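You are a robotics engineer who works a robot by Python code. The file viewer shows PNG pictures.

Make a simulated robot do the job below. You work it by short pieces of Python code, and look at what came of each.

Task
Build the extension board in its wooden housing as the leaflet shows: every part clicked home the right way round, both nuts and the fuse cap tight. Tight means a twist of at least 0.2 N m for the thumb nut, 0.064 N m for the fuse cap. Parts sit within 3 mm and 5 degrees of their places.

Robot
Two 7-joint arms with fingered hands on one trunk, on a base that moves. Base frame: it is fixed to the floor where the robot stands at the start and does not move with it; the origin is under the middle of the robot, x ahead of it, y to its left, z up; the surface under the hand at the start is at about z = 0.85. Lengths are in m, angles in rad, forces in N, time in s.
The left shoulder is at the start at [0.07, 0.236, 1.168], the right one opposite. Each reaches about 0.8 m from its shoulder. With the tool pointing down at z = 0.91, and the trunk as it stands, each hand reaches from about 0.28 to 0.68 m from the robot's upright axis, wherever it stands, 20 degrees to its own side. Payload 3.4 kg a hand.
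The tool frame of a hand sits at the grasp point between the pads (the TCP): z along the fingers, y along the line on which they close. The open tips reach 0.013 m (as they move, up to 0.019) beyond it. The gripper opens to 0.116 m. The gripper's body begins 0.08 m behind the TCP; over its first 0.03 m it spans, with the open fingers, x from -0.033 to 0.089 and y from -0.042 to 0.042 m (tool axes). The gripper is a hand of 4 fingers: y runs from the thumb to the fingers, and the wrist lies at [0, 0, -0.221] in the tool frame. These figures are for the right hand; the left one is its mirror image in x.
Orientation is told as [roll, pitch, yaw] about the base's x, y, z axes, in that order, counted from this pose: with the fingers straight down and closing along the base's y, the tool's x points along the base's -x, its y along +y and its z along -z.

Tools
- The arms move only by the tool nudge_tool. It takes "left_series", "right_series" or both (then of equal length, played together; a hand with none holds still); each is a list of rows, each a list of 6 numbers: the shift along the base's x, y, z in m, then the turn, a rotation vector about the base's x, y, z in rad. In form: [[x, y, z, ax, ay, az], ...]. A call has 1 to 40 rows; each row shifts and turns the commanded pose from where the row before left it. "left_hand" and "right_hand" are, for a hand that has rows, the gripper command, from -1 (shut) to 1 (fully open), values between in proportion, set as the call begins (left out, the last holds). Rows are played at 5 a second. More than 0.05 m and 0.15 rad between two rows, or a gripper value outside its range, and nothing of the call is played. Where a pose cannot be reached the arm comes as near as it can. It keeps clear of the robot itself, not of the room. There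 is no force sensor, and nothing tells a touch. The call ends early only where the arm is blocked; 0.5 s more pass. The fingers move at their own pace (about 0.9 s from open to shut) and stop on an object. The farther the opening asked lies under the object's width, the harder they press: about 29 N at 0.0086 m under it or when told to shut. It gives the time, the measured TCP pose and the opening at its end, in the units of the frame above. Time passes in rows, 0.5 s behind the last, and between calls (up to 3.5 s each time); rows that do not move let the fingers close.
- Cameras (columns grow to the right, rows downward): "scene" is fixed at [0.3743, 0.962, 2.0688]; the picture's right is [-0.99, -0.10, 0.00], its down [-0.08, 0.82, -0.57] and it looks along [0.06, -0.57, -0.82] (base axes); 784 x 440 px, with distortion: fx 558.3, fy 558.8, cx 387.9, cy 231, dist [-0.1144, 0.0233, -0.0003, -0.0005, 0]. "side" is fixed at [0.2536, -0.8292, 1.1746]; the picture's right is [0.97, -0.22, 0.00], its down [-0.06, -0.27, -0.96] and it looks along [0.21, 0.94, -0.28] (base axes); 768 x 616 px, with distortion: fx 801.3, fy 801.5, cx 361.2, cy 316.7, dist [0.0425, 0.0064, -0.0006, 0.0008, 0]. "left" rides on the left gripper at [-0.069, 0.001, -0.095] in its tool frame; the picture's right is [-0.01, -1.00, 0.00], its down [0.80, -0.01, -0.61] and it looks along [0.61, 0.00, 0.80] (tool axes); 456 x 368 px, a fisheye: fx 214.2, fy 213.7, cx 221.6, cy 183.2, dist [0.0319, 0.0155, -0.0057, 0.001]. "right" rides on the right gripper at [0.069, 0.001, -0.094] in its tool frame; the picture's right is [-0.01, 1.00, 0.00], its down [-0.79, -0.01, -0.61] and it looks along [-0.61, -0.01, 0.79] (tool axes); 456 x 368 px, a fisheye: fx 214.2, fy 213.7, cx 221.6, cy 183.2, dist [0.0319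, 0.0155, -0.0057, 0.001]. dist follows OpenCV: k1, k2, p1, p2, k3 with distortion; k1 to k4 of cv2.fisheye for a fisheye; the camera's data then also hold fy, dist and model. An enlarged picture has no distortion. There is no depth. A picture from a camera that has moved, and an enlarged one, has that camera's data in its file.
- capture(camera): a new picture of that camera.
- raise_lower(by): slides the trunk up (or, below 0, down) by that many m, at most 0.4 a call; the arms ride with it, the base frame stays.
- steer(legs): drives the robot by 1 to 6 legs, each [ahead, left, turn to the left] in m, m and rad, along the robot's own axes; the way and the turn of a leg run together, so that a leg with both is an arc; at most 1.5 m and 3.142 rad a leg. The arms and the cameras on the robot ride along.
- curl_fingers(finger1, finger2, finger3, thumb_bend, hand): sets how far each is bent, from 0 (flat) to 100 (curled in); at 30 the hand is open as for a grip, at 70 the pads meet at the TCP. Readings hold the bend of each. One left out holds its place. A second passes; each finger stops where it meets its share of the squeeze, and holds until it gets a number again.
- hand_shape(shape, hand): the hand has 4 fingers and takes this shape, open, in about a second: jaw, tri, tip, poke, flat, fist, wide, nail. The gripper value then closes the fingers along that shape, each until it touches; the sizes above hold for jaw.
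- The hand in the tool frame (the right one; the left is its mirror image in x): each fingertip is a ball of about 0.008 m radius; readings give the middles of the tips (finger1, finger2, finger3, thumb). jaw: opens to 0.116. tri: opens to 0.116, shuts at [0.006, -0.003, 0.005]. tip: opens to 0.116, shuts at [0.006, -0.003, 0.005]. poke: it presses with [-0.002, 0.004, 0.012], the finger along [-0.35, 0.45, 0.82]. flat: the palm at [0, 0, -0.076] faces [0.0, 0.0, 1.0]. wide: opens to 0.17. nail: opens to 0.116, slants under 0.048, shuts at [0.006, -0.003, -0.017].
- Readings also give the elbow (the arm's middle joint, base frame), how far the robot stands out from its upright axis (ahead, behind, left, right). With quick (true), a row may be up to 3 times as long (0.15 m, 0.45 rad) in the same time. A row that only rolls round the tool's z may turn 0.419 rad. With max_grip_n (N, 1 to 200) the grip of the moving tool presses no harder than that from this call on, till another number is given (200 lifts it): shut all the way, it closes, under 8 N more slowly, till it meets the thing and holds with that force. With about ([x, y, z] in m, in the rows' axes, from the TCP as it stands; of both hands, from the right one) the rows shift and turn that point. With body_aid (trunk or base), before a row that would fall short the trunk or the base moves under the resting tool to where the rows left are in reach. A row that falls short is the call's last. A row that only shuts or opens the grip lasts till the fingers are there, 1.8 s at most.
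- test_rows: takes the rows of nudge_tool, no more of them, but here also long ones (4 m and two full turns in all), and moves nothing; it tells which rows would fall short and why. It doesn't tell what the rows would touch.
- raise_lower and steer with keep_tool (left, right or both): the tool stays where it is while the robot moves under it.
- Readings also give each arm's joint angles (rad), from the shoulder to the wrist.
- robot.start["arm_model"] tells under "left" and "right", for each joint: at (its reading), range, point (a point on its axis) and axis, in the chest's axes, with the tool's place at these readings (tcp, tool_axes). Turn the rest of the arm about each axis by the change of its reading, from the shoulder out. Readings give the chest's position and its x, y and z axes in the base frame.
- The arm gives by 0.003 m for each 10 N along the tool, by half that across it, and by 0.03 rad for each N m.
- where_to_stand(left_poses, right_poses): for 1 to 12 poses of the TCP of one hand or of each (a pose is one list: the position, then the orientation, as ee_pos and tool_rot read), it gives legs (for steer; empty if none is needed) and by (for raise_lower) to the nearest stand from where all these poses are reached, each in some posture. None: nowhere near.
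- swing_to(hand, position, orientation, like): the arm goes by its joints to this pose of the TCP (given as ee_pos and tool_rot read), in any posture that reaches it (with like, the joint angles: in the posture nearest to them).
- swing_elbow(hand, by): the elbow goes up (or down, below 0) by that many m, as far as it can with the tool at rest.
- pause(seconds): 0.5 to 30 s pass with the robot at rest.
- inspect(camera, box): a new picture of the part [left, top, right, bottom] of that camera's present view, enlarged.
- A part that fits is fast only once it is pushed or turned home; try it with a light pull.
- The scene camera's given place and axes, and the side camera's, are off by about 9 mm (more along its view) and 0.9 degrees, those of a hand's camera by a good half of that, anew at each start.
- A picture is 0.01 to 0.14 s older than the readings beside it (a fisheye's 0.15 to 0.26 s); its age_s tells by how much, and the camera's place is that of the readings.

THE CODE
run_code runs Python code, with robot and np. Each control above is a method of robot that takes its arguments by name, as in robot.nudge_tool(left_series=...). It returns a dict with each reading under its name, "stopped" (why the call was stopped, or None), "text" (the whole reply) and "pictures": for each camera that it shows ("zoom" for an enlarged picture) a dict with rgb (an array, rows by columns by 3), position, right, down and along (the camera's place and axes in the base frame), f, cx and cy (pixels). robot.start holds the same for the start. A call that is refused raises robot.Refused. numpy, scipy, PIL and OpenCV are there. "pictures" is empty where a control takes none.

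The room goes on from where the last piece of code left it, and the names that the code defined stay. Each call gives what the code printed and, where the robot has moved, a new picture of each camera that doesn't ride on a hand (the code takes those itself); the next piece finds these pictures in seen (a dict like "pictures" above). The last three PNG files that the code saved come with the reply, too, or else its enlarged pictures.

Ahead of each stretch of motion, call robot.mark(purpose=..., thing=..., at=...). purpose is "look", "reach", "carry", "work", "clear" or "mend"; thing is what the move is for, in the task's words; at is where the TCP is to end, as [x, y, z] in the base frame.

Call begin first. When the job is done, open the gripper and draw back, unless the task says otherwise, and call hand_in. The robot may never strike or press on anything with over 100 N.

Request:
begin()

```text
The code runs in /workdir/runs/start0.
time: 0.0
left_ee_pos: [0.3195, 0.3519, 1.0663]
left_tool_rot: [0.0, 0.001, 0.0]
left_width: 0.1157
left_shape: jaw
left_bend: [30.0, 30.0, 30.0, 30.0]
left_fingertips: [[-0.0195, 0.0659, 0.006], [0.019, 0.0667, 0.006], [0.0194, -0.0657, 0.0046], [-0.0195, -0.0659, 0.0048]]
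left_joint angles: [-0.038, 1.477, 0.524, 2.267, -1.321, 2.0, -0.846]
left_elbow: [0.0945, 0.5092, 1.1578]
right_ee_pos: [0.3463, 0.0355, 1.094]
right_tool_rot: [-0.001, 0.001, -0.002]
right_width: 0.1161
right_shape: jaw
right_bend: [30.0, 30.0, 30.0, 30.0]
right_fingertips: [[0.0188, 0.0657, 0.0048], [-0.0187, 0.0656, 0.005], [-0.0187, -0.0662, 0.0049], [0.0191, -0.0654, 0.0055]]
right_joint angles: [1.585, 0.112, -1.121, 1.761, 1.676, -2.011, 0.105]
right_elbow: [0.3464, -0.2417, 1.1848]
trunk travel left (down, up): [-0.675, 0.265]
robot x, y, heading: [-0.0004, -0.0016, 0.004]
stands out: [0.415, 0.263, 0.579, 0.302]
chest position: [0.0029, 0.0018, 1.1677]
chest axes: [[1.0, 0.0, -0.0021], [0.0, 1.0, -0.0015], [0.0021, 0.0015, 1.0]]
at 0 s; pictures: scene, side
```

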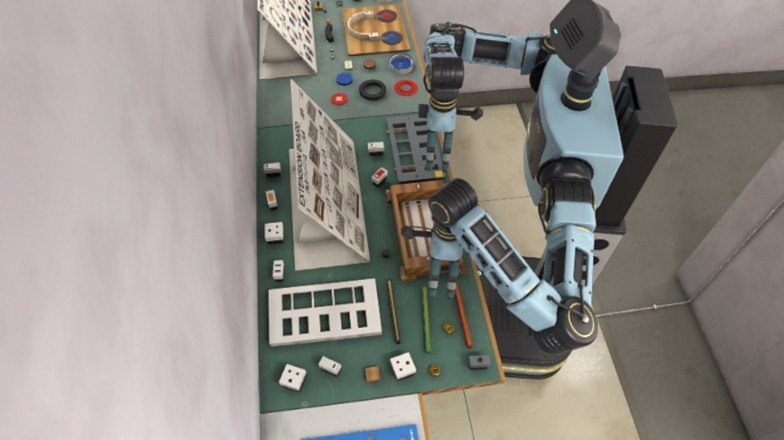

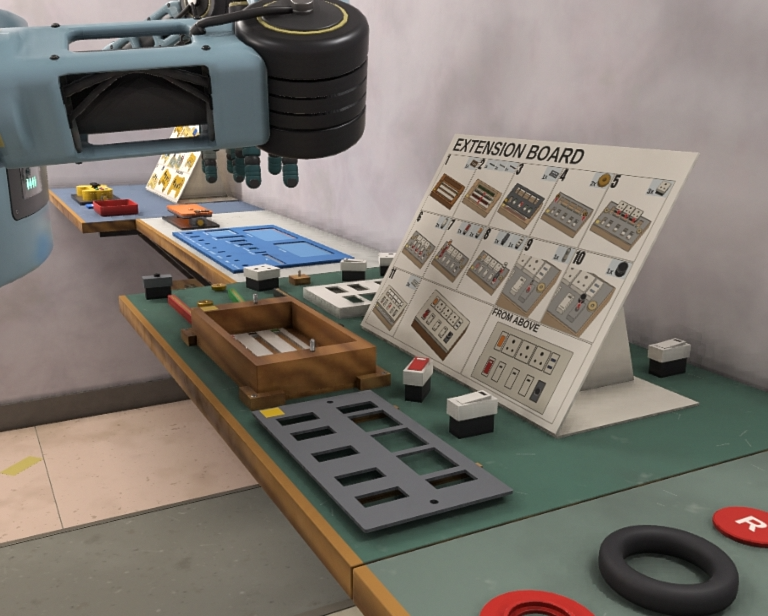

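```python
from PIL import Image
import cv2, json
print(robot.start.keys())
print(robot.start['arm_model'])
def save(p,name):
    Image.fromarray(np.asarray(p['rgb']).astype('uint8')).save(name)
r=robot.inspect(camera='side',box=[350,120,710,440])
print(r['text'])
print({k:(v if k!='rgb' else v.shape) for k,v in r['pictures']['zoom'].items()})
save(r['pictures']['zoom'],'z1.png')
for c in ['left','right']:
    r=robot.capture(camera=c)
    print({k:(v if k!='rgb' else v.shape) for k,v in r['pictures'][c].items()})
    save(r['pictures'][c],c+'.png')
```

```text
dict_keys(['stopped', 'text', 'time', 'left_ee_pos', 'left_tool_rot', 'left_width', 'left_shape', 'left_bend', 'left_fingertips', 'left_joint angles', 'left_elbow', 'right_ee_pos', 'right_tool_rot', 'right_width', 'right_shape', 'right_bend', 'right_fingertips', 'right_joint angles', 'right_elbow', 'trunk travel left (down, up)', 'robot x, y, heading', 'stands out', 'chest position', 'chest axes', 'pictures', 'arm_model'])
{'left': {'at': [-0.0377, 1.47585, 0.52395, 2.26771, -1.32069, 2.00067, -0.84683], 'range': [[-1.15192, 2.96706], [-0.40143, 2.56563], [-2.56563, 2.56563], [0.03491, 2.51327], [-2.86234, 2.86234], [-2.00713, 2.00713], [-3.00197, 3.00197]], 'point': [[0.0675, 0.1674, 0.0005], [0.0675, 0.2343, 0.0006], [0.0673, 0.316, -0.0071], [0.0919, 0.508, -0.0115], [0.1741, 0.4721, 0.0356], [0.3143, 0.3476, 0.1218], [0.3144, 0.3477, 0.0669]], 'axis': [[0.0, -1.0, -0.0015], [0.9994, 0.0001, -0.0356], [0.0034, -0.9956, 0.0933], [0.4693, -0.0808, -0.8793], [-0.6793, 0.6032, -0.418], [0.6628, 0.7488, 0.0034], [-0.0032, -0.0017, 1.0]], 'slides': [False, False, False, False, False, False, False], 'tcp': [0.315, 0.348, -0.0996], 'tool_axes': [[-1.0, 0.0006, -0.0032], [0.0006, 1.0, 0.0017], [0.0032, 0.0017, -1.0]]},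 'right': {'at': [1.58424, 0.11188, -1.1205, 1.76139, 1.67569, -2.01062, 0.10489], 'range': [[-1.15192, 2.96706], [-0.40143, 2.56563], [-2.56563, 2.56563], [0.03491, 2.51327], [-2.86234, 2.86234], [-2.00713, 2.00713], [-3.00197, 3.00197]], 'point': [[0.0675, -0.171, 0.0], [0.0675, -0.2379, -0.0001], [0.1491, -0.247, 0.0011], [0.342, -0.2428, 0.0166], [0.3611, -0.1538, 0.0609], [0.3413, 0.0318, 0.1491], [0.3415, 0.0319, 0.0941]], 'axis': [[0.0, -1.0, -0.0015], [0.0156, 0.0015, -0.9999], [0.9936, -0.1117, 0.0153], [-0.0627, -0.4338, 0.8988], [-0.0961, 0.899, 0.4272], [0.9945, 0.1047, 0.0034], [0.0032, 0.0019, -1.0]], 'slides': [False, False, False, False, False, False, False], 'tcp': [0.342, 0.0322, -0.0723], 'tool_axes': [[-1.0, 0.0001, -0.0032], [0.0001, 1.0, 0.0019], [0.0032, 0.0019, -1.0]]}}
1.92 times; it has an f, cx and cy of its own
{'position': array([ 0.2536, -0.8292,  1.1746]), 'right': array([ 0.9749, -0.2226,  0.    ]), 'down': array([-0.062 , -0.2715, -0.9604]), 'along': array([ 0.2138,  0.9363, -0.2785]), 'f': 1542.0, 'cx': 62.1, 'cy': 377.2, 'age_s': 0.046, 'rgb': (614, 768, 3)}
{'position': array([0.3894, 0.3518, 1.1604]), 'right': array([ 9.2e-03, -1.0e+00, -6.0e-04]), 'down': array([-0.7948, -0.0077,  0.6068]), 'along': array([-0.6067, -0.0051, -0.7949]), 'f': 214.2, 'cx': 221.6, 'cy': 183.2, 'fy': 213.7, 'dist': array([ 0.0319,  0.0155, -0.0057,  0.001 ]), 'model': 'fisheye', 'age_s': 0.216, 'rgb': (368, 456, 3)}
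{'position': array([0.2762, 0.0359, 1.1893]), 'right': array([ 0.0089,  1.    , -0.002 ]), 'down': array([ 0.7956, -0.0059,  0.6058]), 'along': array([ 0.6058, -0.007 , -0.7955]), 'f': 214.2, 'cx': 221.6, 'cy': 183.2, 'fy': 213.7, 'dist': array([ 0.0319,  0.0155, -0.0057,  0.001 ]), 'model': 'fisheye', 'age_s': 0.163, 'rgb': (368, 456, 3)}
at 0 s; pictures: z1.png, left.png, right.png
```

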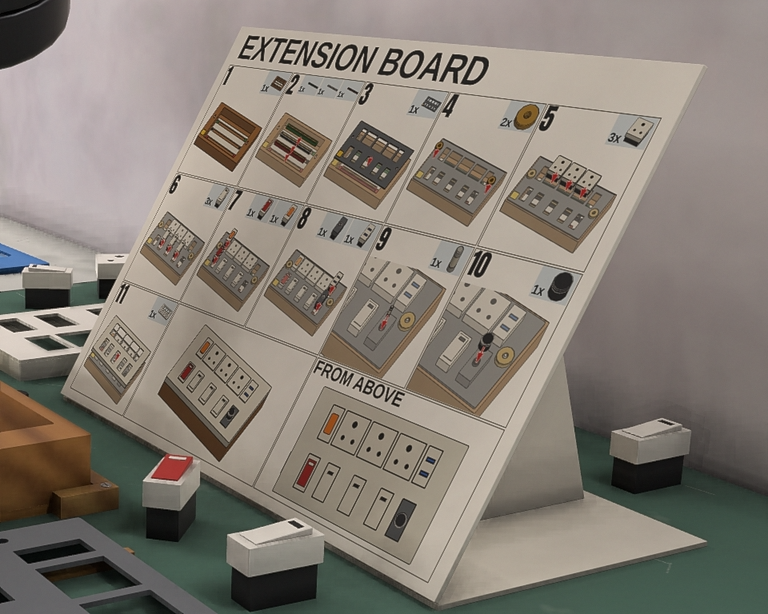

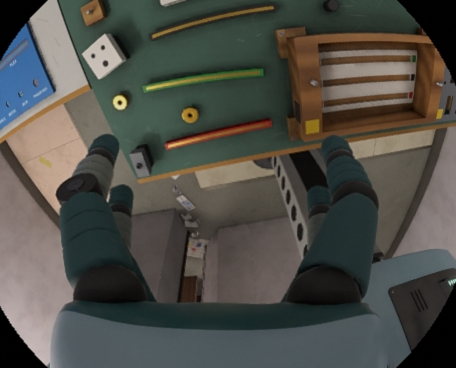

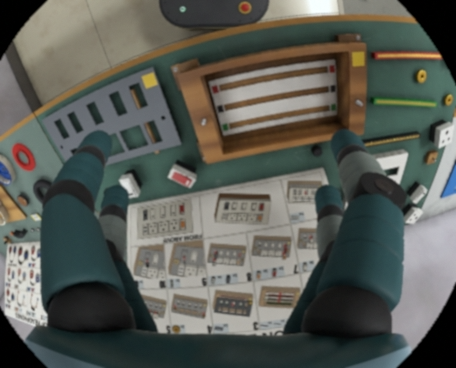

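```python
def zoom(cam,box,name=None):
    r=robot.inspect(camera=cam,box=[int(round(b)) for b in box])
    p=r['pictures']['zoom']
    if name: save(p,name)
    return p
zoom('side',[425,145,555,245],'z1.png')
zoom('side',[535,155,675,265],'z2.png')
zoom('side',[395,205,525,305],'z3.png')
```

```text
at 0 s; pictures: z1.png, z2.png, z3.png
```

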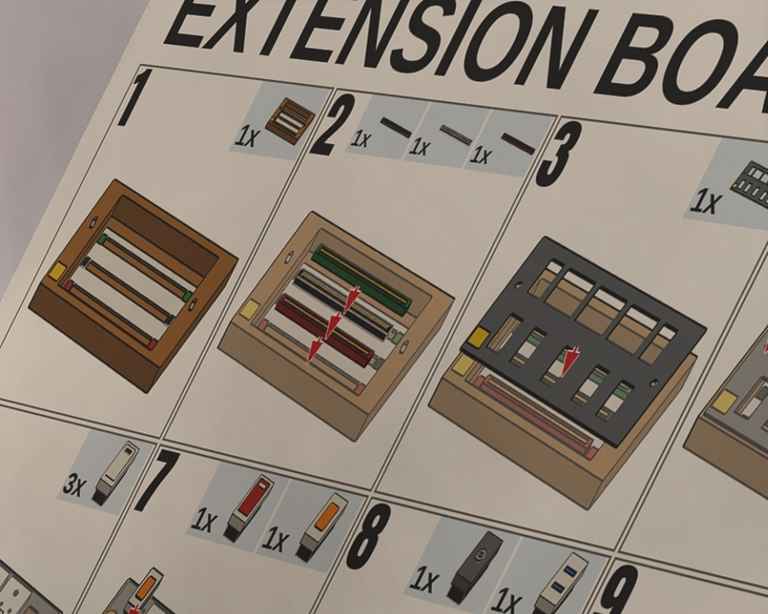

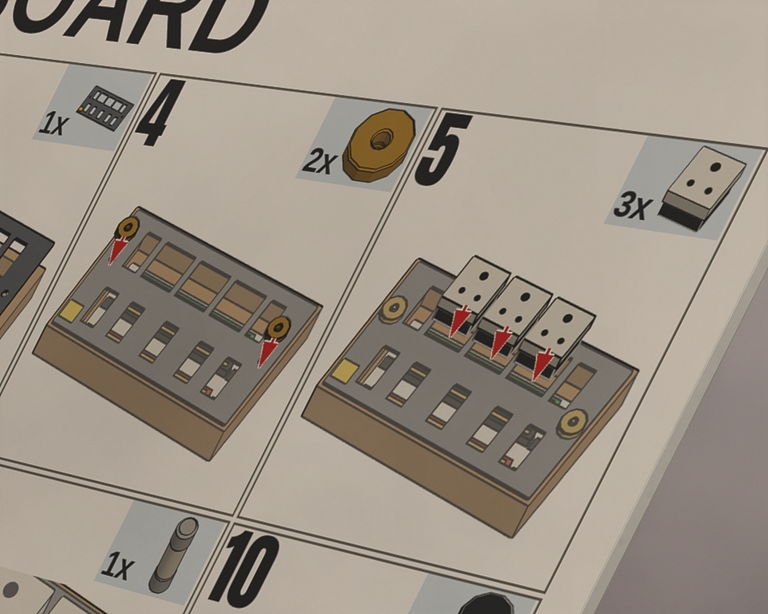

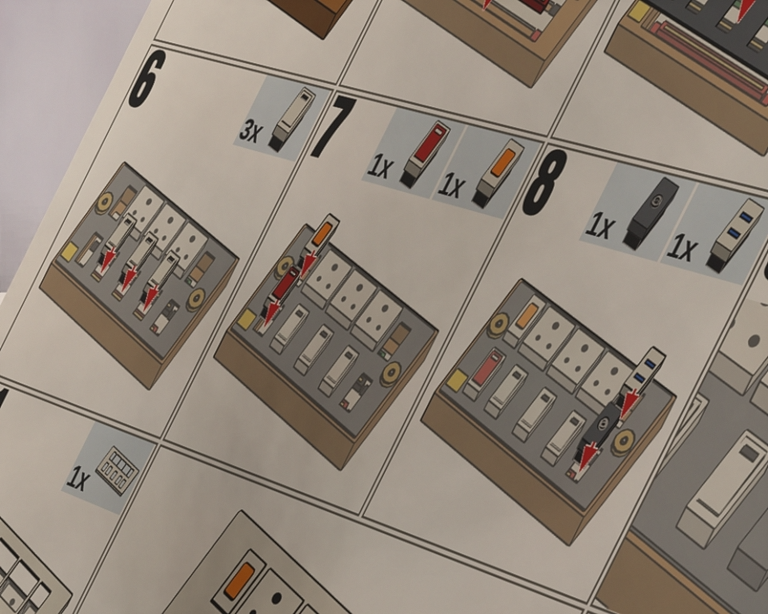

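```python
zoom('side',[490,220,630,330],'z1.png')
zoom('side',[460,295,600,425],'z2.png')
zoom('side',[360,255,490,365],'z3.png')
```

```text
at 0 s; pictures: z1.png, z2.png, z3.png
```

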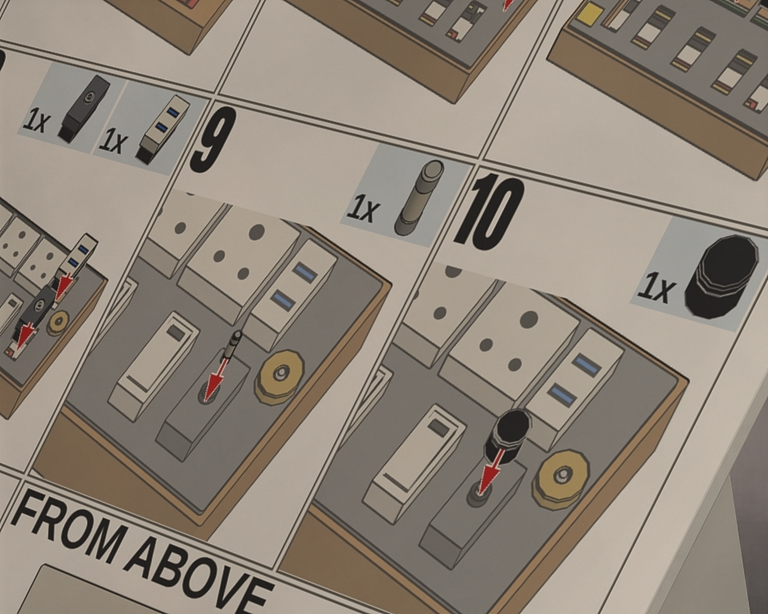

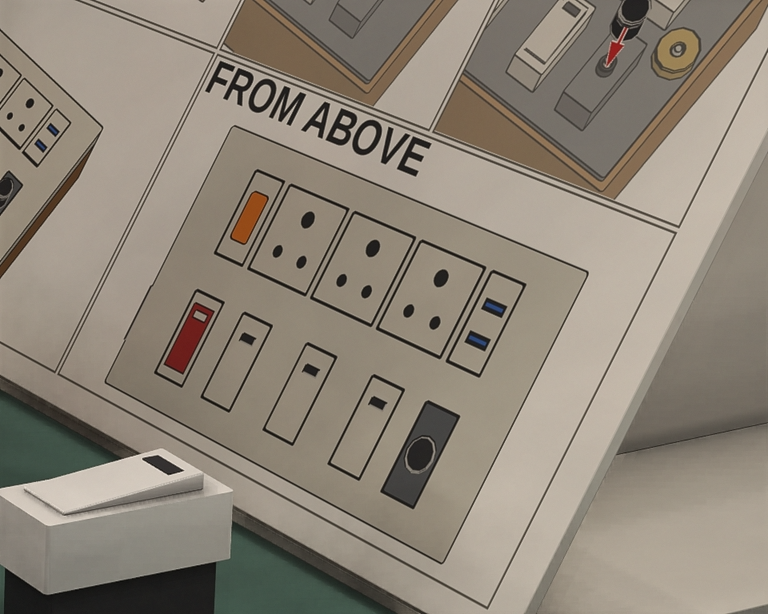

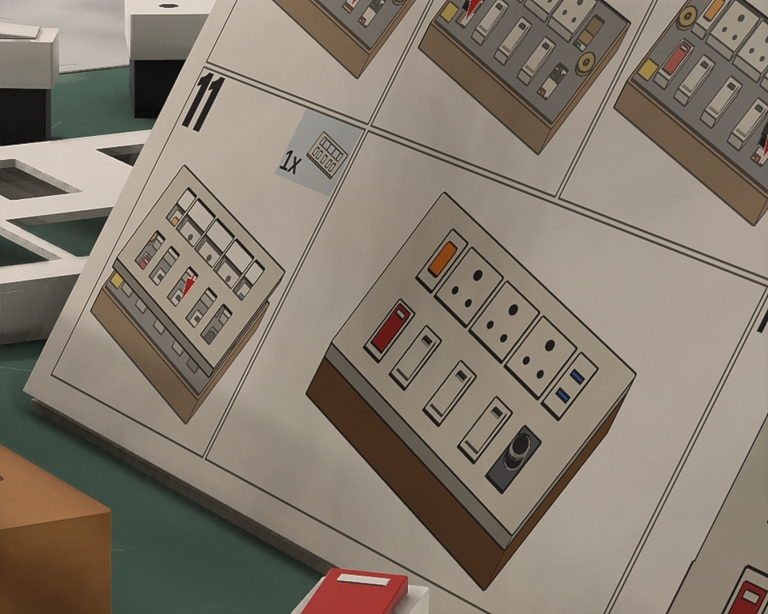

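```python
S1=zoom('scene',[255,265,515,415],'z1.png')
S2=zoom('scene',[345,100,505,290],'z2.png')
S3=zoom('scene',[240,150,370,290],'z3.png')
for p in (S1,S2,S3): print({k:(v if k!='rgb' else v.shape) for k,v in p.items()})
```

```text
{'position': array([0.3743, 0.962 , 2.0688]), 'right': array([-0.9948, -0.1017,  0.    ]), 'down': array([-0.0836,  0.8181, -0.5689]), 'along': array([ 0.0579, -0.5659, -0.8224]), 'f': 1613.9, 'cx': 400.4, 'cy': -98.3, 'age_s': 0.041, 'rgb': (443, 784, 3)}
{'position': array([0.3743, 0.962 , 2.0688]), 'right': array([-0.9948, -0.1017,  0.    ]), 'down': array([-0.0836,  0.8181, -0.5689]), 'along': array([ 0.0579, -0.5659, -0.8224]), 'f': 1291.1, 'cx': 304.8, 'cy': 306.0, 'age_s': 0.041, 'rgb': (443, 784, 3)}
{'position': array([0.3743, 0.962 , 2.0688]), 'right': array([-0.9948, -0.1017,  0.    ]), 'down': array([-0.0836,  0.8181, -0.5689]), 'along': array([ 0.0579, -0.5659, -0.8224]), 'f': 1752.7, 'cx': 654.4, 'cy': 256.6, 'age_s': 0.041, 'rgb': (443, 784, 3)}
at 0 s; pictures: z1.png, z2.png, z3.png
```

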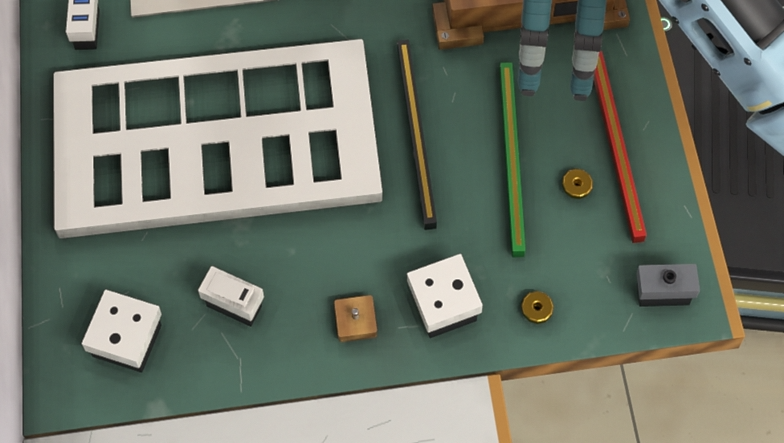

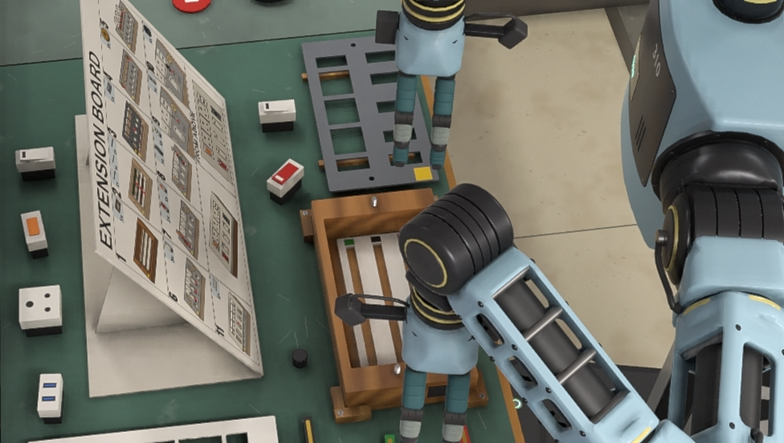

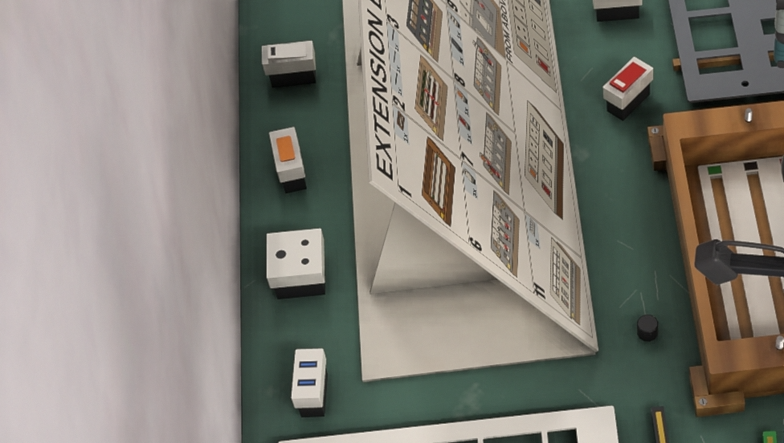

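```python
from scipy.spatial.transform import Rotation as Rot
from scipy.optimize import least_squares
def ray(p,u,v):
    u=np.atleast_1d(u).astype(float); v=np.atleast_1d(v).astype(float)
    fy=p.get('fy',p['f'])
    K=np.array([[p['f'],0,p['cx']],[0,fy,p['cy']],[0,0,1]])
    pts=np.stack([u,v],-1).reshape(-1,1,2)
    if p.get('model')=='fisheye':
        n=cv2.fisheye.undistortPoints(pts,K,np.array(p['dist'])).reshape(-1,2)
    elif 'dist' in p:
        n=cv2.undistortPoints(pts,K,np.array(p['dist'])).reshape(-1,2)
    else:
        n=np.stack([(u-p['cx'])/p['f'],(v-p['cy'])/fy],-1)
    d=n[:,:1]*p['right']+n[:,1:]*p['down']+p['along']
    return d/np.linalg.norm(d,axis=1,keepdims=True)
def onz(p,u,v,z):
    d=ray(p,u,v); o=np.array(p['position'])
    P=o+d*((z-o[2])/d[:,2:3])
    return P[0] if len(P)==1 else P
def proj(p,P):
    P=np.atleast_2d(P).astype(float)-p['position']
    c=np.stack([P@p['right'],P@p['down'],P@p['along']],-1)
    fy=p.get('fy',p['f'])
    K=np.array([[p['f'],0,p['cx']],[0,fy,p['cy']],[0,0,1]])
    if p.get('model')=='fisheye':
        r=np.hypot(c[:,0],c[:,1]); th=np.arctan2(r,c[:,2]); k=p['dist']
        td=th*(1+k[0]*th**2+k[1]*th**4+k[2]*th**6+k[3]*th**8)
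        s=td/np.maximum(r,1e-9)
        return np.stack([p['f']*c[:,0]*s+p['cx'],fy*c[:,1]*s+p['cy']],-1)
    elif 'dist' in p:
        return cv2.projectPoints(c,np.zeros(3),np.zeros(3),K,np.array(p['dist']))[0].reshape(-1,2)
    return np.stack([p['f']*c[:,0]/c[:,2]+p['cx'],fy*c[:,1]/c[:,2]+p['cy']],-1)
def tri(obs):
    A=np.zeros((3,3));b=np.zeros(3)
    for p,u,v in obs:
        d=ray(p,u,v)[0];M=np.eye(3)-np.outer(d,d);A+=M;b+=M@p['position']
    X=np.linalg.solve(A,b)
    res=[np.linalg.norm(np.cross(X-p['position'],ray(p,u,v)[0])) for p,u,v in obs]
    return X,np.round(res,4)
np.set_printoptions(precision=4,suppress=True,linewidth=160)
D1=zoom('side',[180,270,400,420],'z1.png')
D2=zoom('side',[240,340,520,545],'z2.png')
D3=zoom('side',[130,245,260,335],'z3.png')
```

```text
at 0 s; pictures: z1.png, z2.png, z3.png
```

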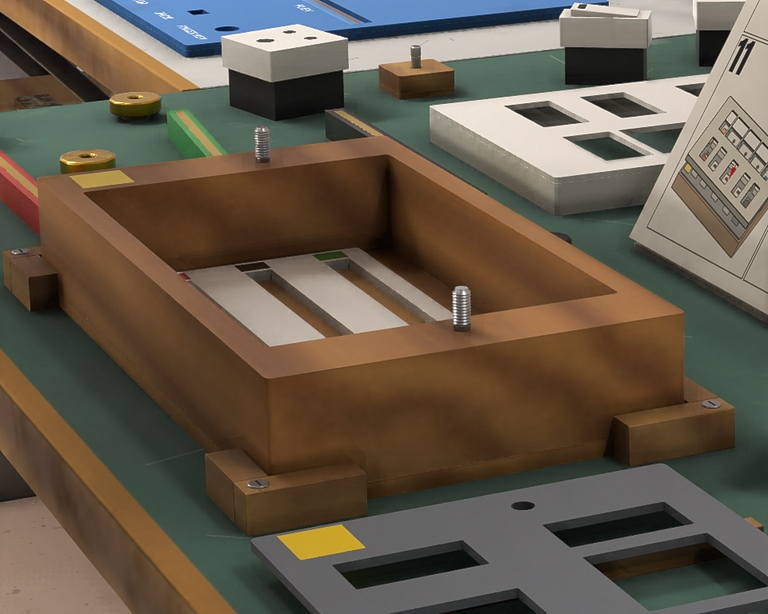

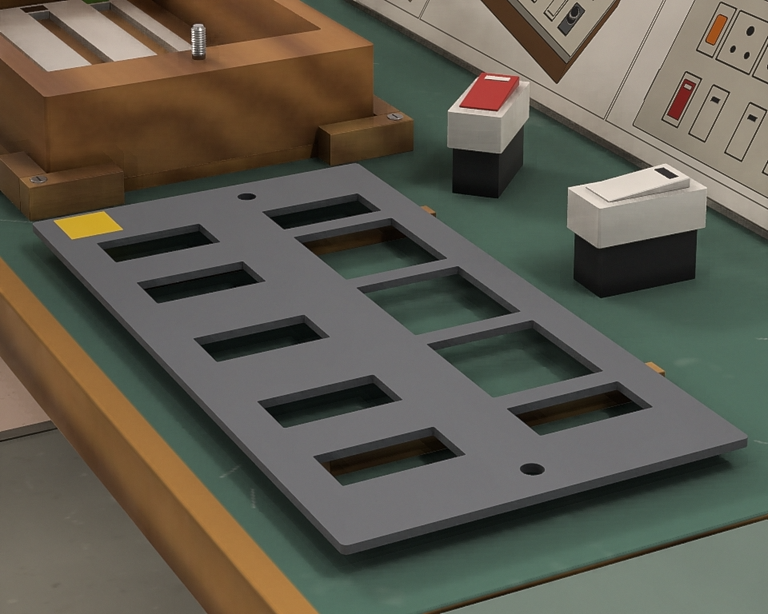

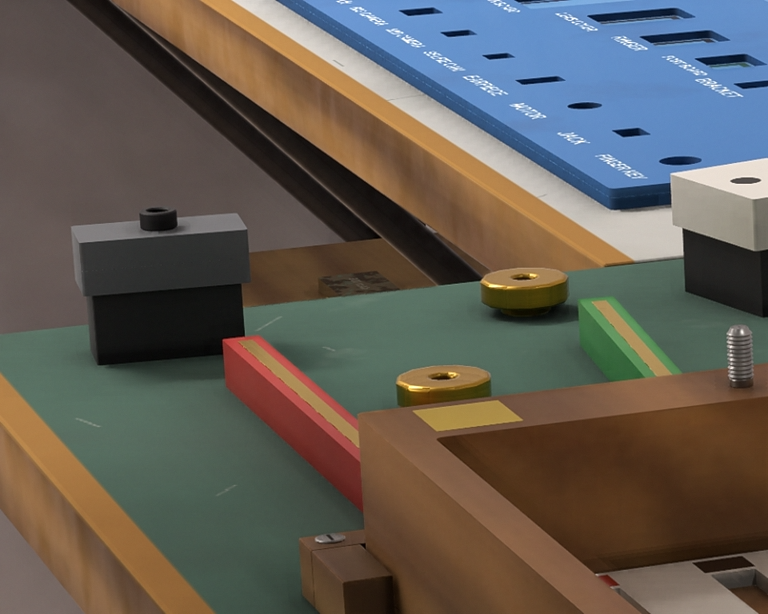

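```python
R1=zoom('right',[160,20,380,175],'z1.png')
R2=zoom('right',[30,55,210,205],'z2.png')
L1=zoom('left',[270,10,456,150],'z3.png')
for p in (R1,R2,L1): print({k:(v if k!='rgb' else v.shape) for k,v in p.items()})
```

```text
{'position': array([0.2762, 0.0359, 1.1893]), 'right': array([ 0.0089,  1.    , -0.002 ]), 'down': array([ 0.7956, -0.0059,  0.6058]), 'along': array([ 0.6058, -0.007 , -0.7955]), 'f': 306.6, 'cx': 110.2, 'cy': 412.2, 'age_s': 0.163, 'rgb': (456, 456, 3)}
{'position': array([0.2762, 0.0359, 1.1893]), 'right': array([ 0.0089,  1.    , -0.002 ]), 'down': array([ 0.7956, -0.0059,  0.6058]), 'along': array([ 0.6058, -0.007 , -0.7955]), 'f': 343.2, 'cx': 474.4, 'cy': 363.7, 'age_s': 0.163, 'rgb': (456, 456, 3)}
{'position': array([0.3894, 0.3518, 1.1604]), 'right': array([ 0.0092, -1.    , -0.0006]), 'down': array([-0.7948, -0.0077,  0.6068]), 'along': array([-0.6067, -0.0051, -0.7949]), 'f': 229.7, 'cx': -36.7, 'cy': 492.4, 'age_s': 0.216, 'rgb': (456, 456, 3)}
at 0 s; pictures: z1.png, z2.png, z3.png
```

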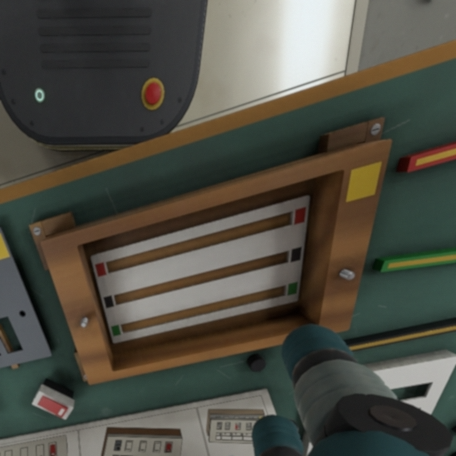

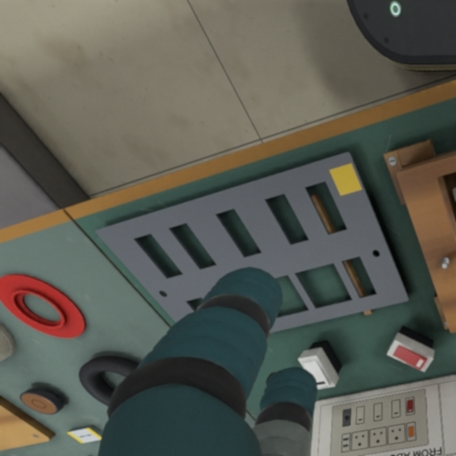

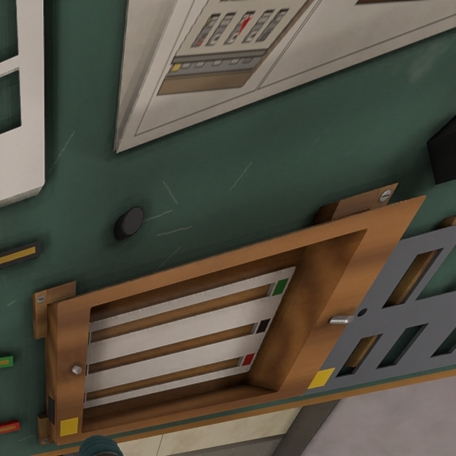

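```python
PIC={}
def Z(name,cam,box,out=None):
    p=zoom(cam,box); p['cam']=cam; PIC[name]=p
    if out: save(p,out)
    return p
def Zat(name,cam,P,half,out=None):
    full=robot.capture(camera=cam)['pictures'][cam]
    u,v=proj(full,P)[0]
    H,W=full['rgb'].shape[:2]
    asp={'scene':784/443,'side':768/614}.get(cam,1)
    hx=half*asp
    u=np.clip(u,hx,W-hx);v=np.clip(v,half,H-half)
    return Z(name,cam,[u-hx,v-half,u+hx,v+half],out)
for n,p,c in [('S1',S1,'scene'),('S2',S2,'scene'),('S3',S3,'scene'),('D1',D1,'side'),('D2',D2,'side'),('D3',D3,'side'),('R1',R1,'right'),('R2',R2,'right'),('L1',L1,'left')]:
    p['cam']=c; PIC[n]=p
print('studR',tri([(D1,461,288),(S2,374,199),(R1,83,324),(L1,346,321)]))
print('studL',tri([(D1,262,129),(S2,398,367),(R1,348,275),(L1,77,370)]))
print('corner near right',tri([(D1,267,378),(R1,42,241)]))
print('corner far right',tri([(D1,683,311),(S2,311,201),(R1,89,384),(L1,426,196)]))
print('corner near left',tri([(D1,38,178),(R1,391,139),(L1,57,445)]))
print('corner far left',tri([(D1,385,137),(S2,344,394),(R1,349,331),(L1,50,303)]))
print('frame nl',tri([(D2,33,222),(R2,352,151)]))
print('frame fl',tri([(D2,356,163),(R2,409,301),(S2,330,191)]))
print('frame fr',tri([(D2,748,438),(S2,301,42)]))
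print('frame nr',tri([(D2,342,547),(R2,96,230)]))
D0=robot.start['pictures']['side'];S0=robot.start['pictures']['scene']
print('leaflet top R',tri([(D0,699,153),(S0,291,80)]))
print('leaflet top L',tri([(D0,455,134),(S0,298,207)]))
print('leaflet bot L',tri([(D0,361,324),(S0,370,261)]))
print('leaflet bot R',onz(D0,556,436,0.85))
for n,(u,v) in dict(sw1=(272,167),lamp=(271,198),sock1=(273,230),usb=(278,267),sock2=(292,376),sw2=(330,364),fuse=(372,372),sock3=(402,364),holder=(479,360),red=(379,175),sw3=(376,146)).items():
    print(n,onz(S0,u,v,0.88))
for n,(u,v) in dict(nut1=(449,327),nut2=(434,370),cap=(386,254),tabcorner=(505,380),backL=(260,413),backR=(257,128)).items():
    print(n,onz(S0,u,v,0.85))
```

```text
studR (array([0.3894, 0.0062, 0.9035]), array([0.0006, 0.0044, 0.0028, 0.0018]))
studL (array([0.3477, 0.2359, 0.9042]), array([0.0046, 0.0063, 0.0059, 0.0022]))
corner near right (array([ 0.3213, -0.0243,  0.8886]), array([0.0027, 0.0027]))
corner far right (array([0.4634, 0.0072, 0.8913]), array([0.0023, 0.0045, 0.0023, 0.0016]))
corner near left (array([0.2592, 0.2343, 0.8897]), array([0.0048, 0.0067, 0.0035]))
corner far left (array([0.4014, 0.2695, 0.8912]), array([0.0064, 0.0085, 0.0057, 0.0041]))
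frame nl (array([ 0.3107, -0.0672,  0.8549]), array([0.0032, 0.0032]))
frame fl (array([ 0.4447, -0.0389,  0.858 ]), array([0.0019, 0.0029, 0.0037]))
frame fr (array([ 0.5048, -0.2896,  0.8614]), array([0.0029, 0.0029]))
frame nr (array([ 0.3703, -0.32  ,  0.8593]), array([0.0023, 0.0023]))
leaflet top R (array([ 0.7389, -0.1432,  1.1115]), array([0.0022, 0.0022]))
leaflet top L (array([0.639 , 0.2598, 1.1082]), array([0.0028, 0.0028]))
leaflet bot L (array([0.4947, 0.2221, 0.8514]), array([0.0014, 0.0014]))
leaflet bot R [ 0.5934 -0.1799  0.85  ]
sw1 [ 0.8067 -0.0416  0.88  ]
lamp [0.7846 0.068  0.88  ]
sock1 [0.756  0.1713 0.88  ]
usb [0.7191 0.2802 0.88  ]
sock2 [0.6296 0.5539 0.88  ]
sw2 [0.5501 0.5169 0.88  ]
fuse [0.4544 0.5256 0.88  ]
sock3 [0.3899 0.5002 0.88  ]
holder [0.2181 0.4741 0.88  ]
red [ 0.5019 -0.042   0.88  ]
sw3 [ 0.5228 -0.1506  0.88  ]
nut1 [0.287 0.385 0.85 ]
nut2 [0.3163 0.4958 0.85  ]
cap [0.4577 0.1956 0.85  ]
tabcorner [0.1542 0.5046 0.85  ]
backL [0.6903 0.6356 0.85  ]
backR [ 0.8999 -0.2187  0.85  ]
at 0 s; pictures: none, as the robot has not moved
```

```python
import os
print(os.cpu_count())
lib=r'''
from scipy.ndimage import map_coordinates, gaussian_filter
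CAL={c:np.zeros(6) for c in ['scene','side','left','right']}
def cp(p,cal=None):
    c=CAL[p['cam']] if cal is None else cal
    R=np.stack([p['right'],p['down'],p['along']],1)
    U,_,Vt=np.linalg.svd(R);R=U@Vt
    q=dict(p); q['position']=np.array(p['position'])+R@c[:3]
    R2=R@Rot.from_rotvec(c[3:6]).as_matrix()
    q['right'],q['down'],q['along']=R2.T
    return q
def Rz(a): return np.array([[np.cos(a),-np.sin(a),0],[np.sin(a),np.cos(a),0],[0,0,1.]])
def rect(cx,cy,hx,hy,z,which='all'):
    c=[np.array([cx-hx,cy-hy,z]),np.array([cx+hx,cy-hy,z]),np.array([cx+hx,cy+hy,z]),np.array([cx-hx,cy+hy,z])]
    # edges: 0:-y 1:+x 2:+y 3:-x
    return [(c[i],c[(i+1)%4]) for i in range(4) if which=='all' or i in which]
def circ(cx,cy,r,z,n=16):
    t=np.linspace(0,2*np.pi,n+1); P=np.stack([cx+r*np.cos(t),cy+r*np.sin(t),z+0*t],1)
    return [(P[i],P[i+1]) for i in range(n)]
def place(segs,pose):
    S=np.array(segs,float)
    if len(pose)==4: R=Rz(pose[3])
    else: R=Rz(pose[3])@Rot.from_euler('xy',pose[4:6]).as_matrix()
    return S@R.T+np.array(pose[:3])
def gimg(p):
    if '_g' not in p:
        a=np.sqrt(np.asarray(p['rgb']).astype(np.float32)/255)
        p['_g']=gaussian_filter(a,(0.8,0.8,0))
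    return p['_g']
def search(p,uv,n,R,thr=0.006):
    g=gimg(p);H,W=g.shape[:2]
    s=np.arange(-R-1,R+1.01,0.5); t=np.stack([-n[:,1],n[:,0]],1)
    prof=0
    for k in (-2,0,2):
        X=uv[:,None,:]+s[None,:,None]*n[:,None,:]+k*t[:,None,:]
        prof=prof+np.stack([map_coordinates(g[...,c],[X[...,1],X[...,0]],order=1,mode='nearest') for c in range(3)],-1)/3
    gr=np.linalg.norm(prof[:,2:]-prof[:,:-2],axis=-1); s=s[1:-1]
    pk=np.zeros_like(gr,bool); pk[:,1:-1]=(gr[:,1:-1]>=gr[:,2:])&(gr[:,1:-1]>gr[:,:-2])
    sc=np.where(pk,gr*np.exp(-0.5*(s/(0.7*R))**2),0)
    i=np.clip(sc.argmax(1),1,len(s)-2); r=np.arange(len(uv))
    a,b,c=gr[r,i-1],gr[r,i],gr[r,i+1]
    off=s[i]+0.5*np.clip(0.5*(a-c)/np.minimum(a-2*b+c,-1e-9),-1,1)
    ok=(sc.max(1)>0)&(b>thr)&(uv[:,0]>3)&(uv[:,0]<W-4)&(uv[:,1]>3)&(uv[:,1]<H-4)
    return off,ok,b
def samples(p,S,step):
    q=cp(p);idx=[];tt=[]
    A=proj(q,S[:,0]);B=proj(q,S[:,1])
    fr=((S[:,0]-q['position'])@q['along']>0.01)&((S[:,1]-q['position'])@q['along']>0.01)
    L=np.linalg.norm(A-B,axis=1)
    for i in range(len(S)):
        if not fr[i] or L[i]<2: continue
        m=int(np.clip(L[i]/step,1,60))
        t=0.08+0.84*(np.arange(m)+0.5)/m
        idx+= [i]*m; tt+=list(t)
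    return np.array(idx,int),np.array(tt)
def match(p,S,R,step=10,thr=0.006):
    idx,tt=samples(p,S,step)
    if len(idx)==0: return idx,tt,np.zeros((0,2)),np.zeros((0,2))
    q=cp(p)
    P=S[idx,0]+(S[idx,1]-S[idx,0])*tt[:,None]
    uv=proj(q,P); uv2=proj(q,P+(S[idx,1]-S[idx,0])*0.01)
    t=uv2-uv;t/=np.linalg.norm(t,axis=1,keepdims=True)+1e-12
    n=np.stack([t[:,1],-t[:,0]],1)
    off,ok,b=search(p,uv,n,R,thr)
    for poly in p.get('mask',[]):
        ok&=np.array([cv2.pointPolygonTest(np.array(poly,np.float32),(float(x),float(y)),False)<0 for x,y in uv])
    if p.get('hide') is not None: ok&=~p['hide'](q,P)
    return idx[ok],tt[ok],(uv+off[:,None]*n)[ok],n[ok]
def overlay(p,S,out=None,scale=1,color=(255,0,255),crop=None,pts=None):
    im=np.ascontiguousarray(np.asarray(p['rgb']).astype('uint8'))
    if scale!=1: im=cv2.resize(im,None,fx=scale,fy=scale,interpolation=cv2.INTER_CUBIC)
    else: im=im.copy()
    q=cp(p)
    for a,b in (S if S is not None else []):
        if (a-q['position'])@q['along']<0.005 or (b-q['position'])@q['along']<0.005: continue
        uv=(proj(q,a+(b-a)*np.linspace(0,1,8)[:,None])+0.5)*scale-0.5
        if np.abs(uv).max()>1e4: continue
        cv2.polylines(im,[np.round(uv*16).astype(np.int32)],False,color,1,cv2.LINE_AA,4)
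    if pts is not None:
        for u in (proj(q,pts)+0.5)*scale-0.5: cv2.drawMarker(im,(int(round(u[0])),int(round(u[1]))),(0,255,255),cv2.MARKER_CROSS,9,1)
    if crop is not None: im=im[int(crop[1]*scale):int(crop[3]*scale),int(crop[0]*scale):int(crop[2]*scale)]
    if out: Image.fromarray(im).save(out)
    return im
def sheet(ims,out,cols=None):
    cols=cols or len(ims); h=max(i.shape[0] for i in ims);w=max(i.shape[1] for i in ims)
    rows=(len(ims)+cols-1)//cols; a=np.zeros((rows*h,cols*w,3),'uint8')
    for k,i in enumerate(ims): a[(k//cols)*h:(k//cols)*h+i.shape[0],(k%cols)*w:(k%cols)*w+i.shape[1]]=i
    Image.fromarray(a).save(out)
'''
open('lib1.py','w').write(lib); exec(lib)
# the hands' tips and the housing in the fixed cameras
Z('Dtip','side',[190,110,320,214],'z1.png')
Z('StipR','scene',[385,125,490,185],'z2.png')
Z('StipL','scene',[395,255,500,315],'z3.png')
def toolR(rpy): return Rot.from_euler('xyz',rpy).as_matrix()@np.diag([-1.,1,-1])
st=robot.start
for h in ['right','left']:
    T=np.array(st[h+'_ee_pos'])+np.array(st[h+'_fingertips'])@toolR(st[h+'_tool_rot']).T
    print(h,T); 
    for n in ['Dtip','StipR','StipL']: print(n,proj(PIC[n],T).round(1).tolist())
```

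```text
2
right [[ 0.3276  0.1012  1.0892]
 [ 0.3651  0.1011  1.0889]
 [ 0.3649 -0.0307  1.0891]
 [ 0.3271 -0.0299  1.0886]]
Dtip [[308.3, 307.8], [503.3, 305.0], [598.0, 375.2], [371.2, 383.5]]
StipR [[450.2, 327.1], [331.8, 318.1], [355.9, 21.3], [468.5, 32.6]]
StipL [[377.0, -629.0], [258.3, -638.1], [282.5, -935.8], [395.4, -924.4]]
left [[0.339  0.4178 1.0603]
 [0.3005 0.4186 1.0603]
 [0.3001 0.2862 1.0617]
 [0.339  0.286  1.0615]]
Dtip [[254.0, 308.1], [101.5, 310.8], [124.3, 357.9], [295.6, 355.1]]
StipR [[351.7, 1250.8], [490.0, 1265.8], [508.5, 867.5], [377.1, 856.3]]
StipL [[278.2, 297.4], [417.0, 312.5], [435.5, -87.0], [303.7, -98.3]]
at 0 s; pictures: z1.png, z2.png, z3.png
```

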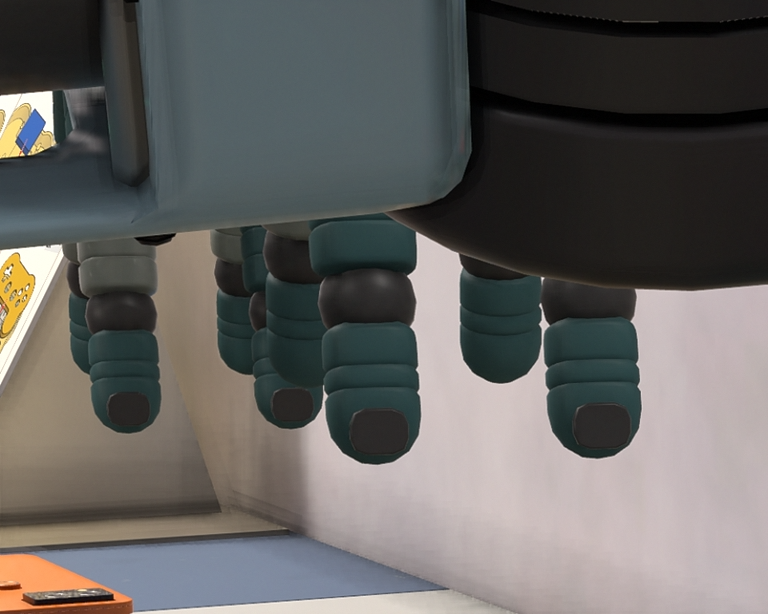

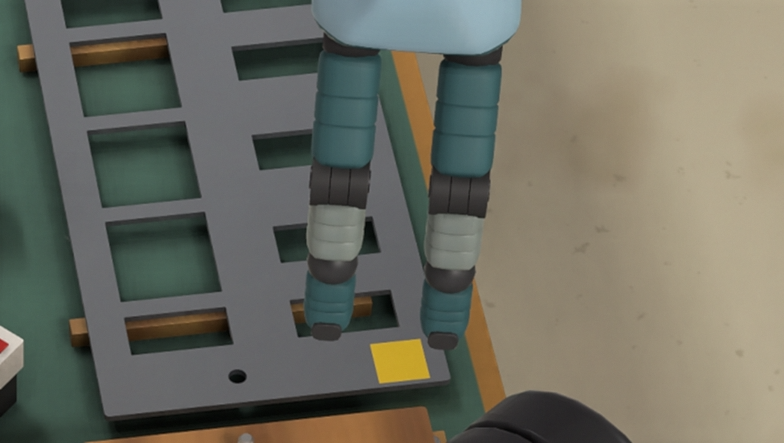

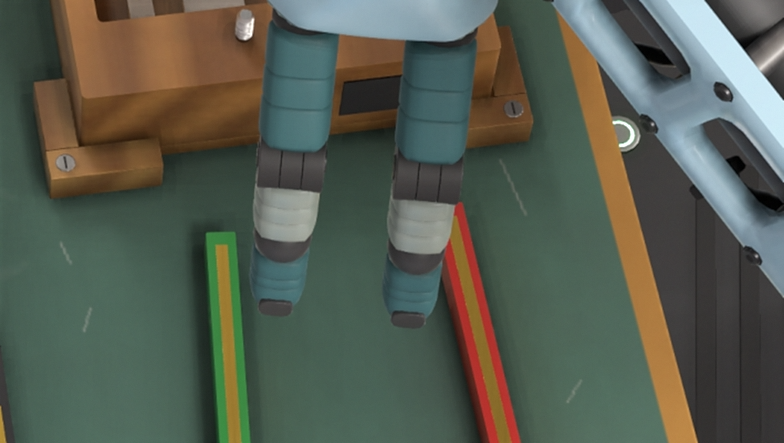

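```python
lib=r'''
def ortho(p,pose,ext,res=0.0004,grid=0.01):
    # image: up = +x local, left = +y local
    x=np.arange(ext[1],ext[0],-res);y=np.arange(ext[3],ext[2],-res)
    X,Y=np.meshgrid(x,y,indexing='ij')
    P=np.stack([X,Y,0*X],-1).reshape(-1,3)@Rz(pose[3]).T+np.array(pose[:3])
    uv=proj(cp(p),P).reshape(X.shape+(2,)).astype(np.float32)
    im=cv2.remap(np.asarray(p['rgb']).astype('uint8'),uv[...,0],uv[...,1],cv2.INTER_CUBIC)
    if grid:
        for g in np.arange(np.ceil(ext[0]/grid),ext[1]/grid+1e-6)*grid:
            r=int(round((ext[1]-g)/res)); cv2.line(im,(0,r),(6,r),(255,255,0),1)
            if abs(round(g/grid))%2==0: cv2.putText(im,'%d'%round(g*1000),(8,r+4),0,0.35,(255,255,0),1)
        for g in np.arange(np.ceil(ext[2]/grid),ext[3]/grid+1e-6)*grid:
            c=int(round((ext[3]-g)/res)); cv2.line(im,(c,0),(c,6),(255,255,0),1)
            if abs(round(g/grid))%2==0: cv2.putText(im,'%d'%round(g*1000),(c-10,18),0,0.35,(255,255,0),1)
    return im
'''
open('lib2.py','w').write(lib); exec(lib)
NOM={'right':np.array([[0.019,0.066,0.005],[-0.019,0.066,0.005],[-0.019,-0.066,0.005],[0.019,-0.066,0.005]])}
NOM['left']=NOM['right']*[-1,1,1]
TIP0={h:np.array(st[h+'_ee_pos'])+NOM[h]@toolR(st[h+'_tool_rot']).T for h in NOM}
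D0['cam']='side';S0['cam']='scene';PIC['D0']=D0;PIC['S0']=S0
KN=[('Dtip',TIP0['right'][0],309,346),('Dtip',TIP0['right'][1],500.5,342),('Dtip',TIP0['right'][2],593,411),('Dtip',TIP0['right'][3],371,415),
('Dtip',TIP0['left'][1],99,346),('Dtip',TIP0['left'][2],125.5,399),('Dtip',TIP0['left'][3],288,395),
('StipR',TIP0['right'][0],445,324),('StipR',TIP0['right'][1],328,315),('StipL',TIP0['left'][0],277,290),('StipL',TIP0['left'][1],411,301)]
OB={'studR':[('D1',461,288),('S2',374,199),('R1',83,324),('L1',347,321)],
'studL':[('D1',262,129),('StipL',244,14),('R1',348,275),('L1',77,370)],
'nr':[('D1',267,378),('R1',42,241),('StipR',427,408)],'fr':[('D1',683,311),('S2',311,201),('R1',89,384),('L1',426,196)],
'nl':[('D1',38,178),('R1',391,139),('L1',57,445),('StipL',501,49)],'fl':[('D1',385,137),('StipL',81,97),('R1',349,331),('L1',50,303)],
'Fnl':[('D2',33,222),('R2',352,151),('StipR',451,380)],'Ffl':[('D2',356,163),('R2',409,301),('StipR',104,416)],
'Ffr':[('D2',748,438),('S2',301,42)],'Fnr':[('D2',342,547),('R2',96,230)],'Fh1':[('D2',247,197),('R2',376,253),('StipR',237,376),('L1',362,313)],
'Fh2':[('D2',532,468),('R2',163,294),('S2',353,44)],'scr_nr':[('D1',258,483),('R1',37,230)],'scr_fr':[('D1',711,403),('L1',385,196),('S3',655,131)],
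'scr_nl':[('D3',329,538),('R1',376,129),('StipL',514,108)],'scr_fl':[('StipL',65,163),('L1',41,298)],
'lfR':[('D0',699,153),('S0',291,80)],'lfL':[('D0',455,134),('S3',370,182)],'lfB':[('D1',631,238),('S3',597,350),('L1',115,151)],
'nut2':[('D3',524,276),('S1',537,305)],'nut1':[('D3',443,375),('S1',577,182)],'hold':[('D3',158,212),('S1',669,276)],'fuse':[('D1',416,46),('S1',354,311)]}
CAMS=['scene','side','left','right']
def ba():
    names=list(OB); X0=np.array([tri([(cp(PIC[n]),u,v) for n,u,v in OB[k]])[0] for k in names])
    def f(x):
        cal={c:x[6*i:6*i+6] for i,c in enumerate(CAMS)}; X=x[24:].reshape(-1,3); r=[]
        Q={n:cp(p,cal[p['cam']]) for n,p in PIC.items()}
        for k,P in zip(names,X):
            for n,u,v in OB[k]: r+=list((proj(Q[n],P)[0]-[u,v])/1.2)
        for n,P,u,v in KN: r+=list((proj(Q[n],P)[0]-[u,v])/3)
        for c in CAMS:
            s=1 if c in('scene','side') else 0.55
            r+=list(cal[c]/np.array([.005,.005,.008,.009,.009,.009])/s)
        return np.array(r)
    s=least_squares(f,np.r_[np.concatenate([CAL[c] for c in CAMS]),X0.ravel()],loss='soft_l1',x_scale=0.001)
    for i,c in enumerate(CAMS): CAL[c]=s.x[6*i:6*i+6].copy(); print(c,CAL[c])
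    print('rms',np.sqrt(np.mean(s.fun**2)),np.abs(s.fun).max())
    return dict(zip(names,s.x[24:].reshape(-1,3)))
PT=ba()
for k,v in PT.items(): print(k,v)
def quad(nl,nr,fr,fl):
    c=(nl+nr+fr+fl)/4; b=(nl-nr+fl-fr)/2; a=(fl-nl+fr-nr)/2
    return np.r_[c,np.arctan2(-b[0],b[1])],np.linalg.norm(a),np.linalg.norm(b)
HP,ha,hb=quad(PT['nl'],PT['nr'],PT['fr'],PT['fl']);print(HP,ha,hb)
FP,fa,fb=quad(PT['Fnl'],PT['Fnr'],PT['Ffr'],PT['Ffl']);print(FP,fa,fb)
save({'rgb':ortho(D2,FP,[-0.085,0.085,-0.145,0.145])},'z1.png')
save({'rgb':ortho(R1,HP,[-0.085,0.085,-0.145,0.145])},'z2.png')
```

```text
scene [ 0.0003 -0.005  -0.0059 -0.0055  0.0004 -0.0005]
side [-0.0001  0.0018 -0.0049  0.0083  0.0013  0.0015]
left [ 0.0071  0.0002 -0.0025  0.0004 -0.0066  0.0007]
right [-0.0017  0.0017  0.009  -0.0002 -0.0026 -0.0042]
rms 0.6434518980548103 4.536468376340217
studR [0.3898 0.0081 0.9085]
studL [0.3494 0.2331 0.9079]
nr [ 0.3241 -0.0251  0.8948]
fr [0.4629 0.0081 0.8956]
nl [0.2623 0.2297 0.8945]
fl [0.4016 0.2635 0.8947]
Fnl [ 0.3139 -0.0683  0.8608]
Ffl [ 0.4455 -0.0367  0.861 ]
Ffr [ 0.5048 -0.2858  0.8614]
Fnr [ 0.3738 -0.3164  0.8601]
Fh1 [ 0.3962 -0.0622  0.8609]
Fh2 [ 0.4367 -0.2887  0.8615]
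scr_nr [ 0.3196 -0.0342  0.8645]
scr_fr [0.4711 0.0031 0.865 ]
scr_nl [0.2542 0.2346 0.8645]
scr_fl [0.4058 0.2675 0.857 ]
lfR [ 0.7412 -0.1421  1.1151]
lfL [0.6404 0.2658 1.1153]
lfB [0.4955 0.2275 0.8556]
nut2 [0.3132 0.5022 0.8607]
nut1 [0.2862 0.3949 0.8604]
hold [0.2144 0.4795 0.8893]
fuse [0.454  0.5261 0.8735]
[0.3627 0.119  0.8949 0.2367] 0.14296701888666374 0.26243491981921174
[ 0.4095 -0.1768  0.8608  0.2354] 0.13496725517582547 0.2556432746682483
at 0 s; pictures: z1.png, z2.png
```

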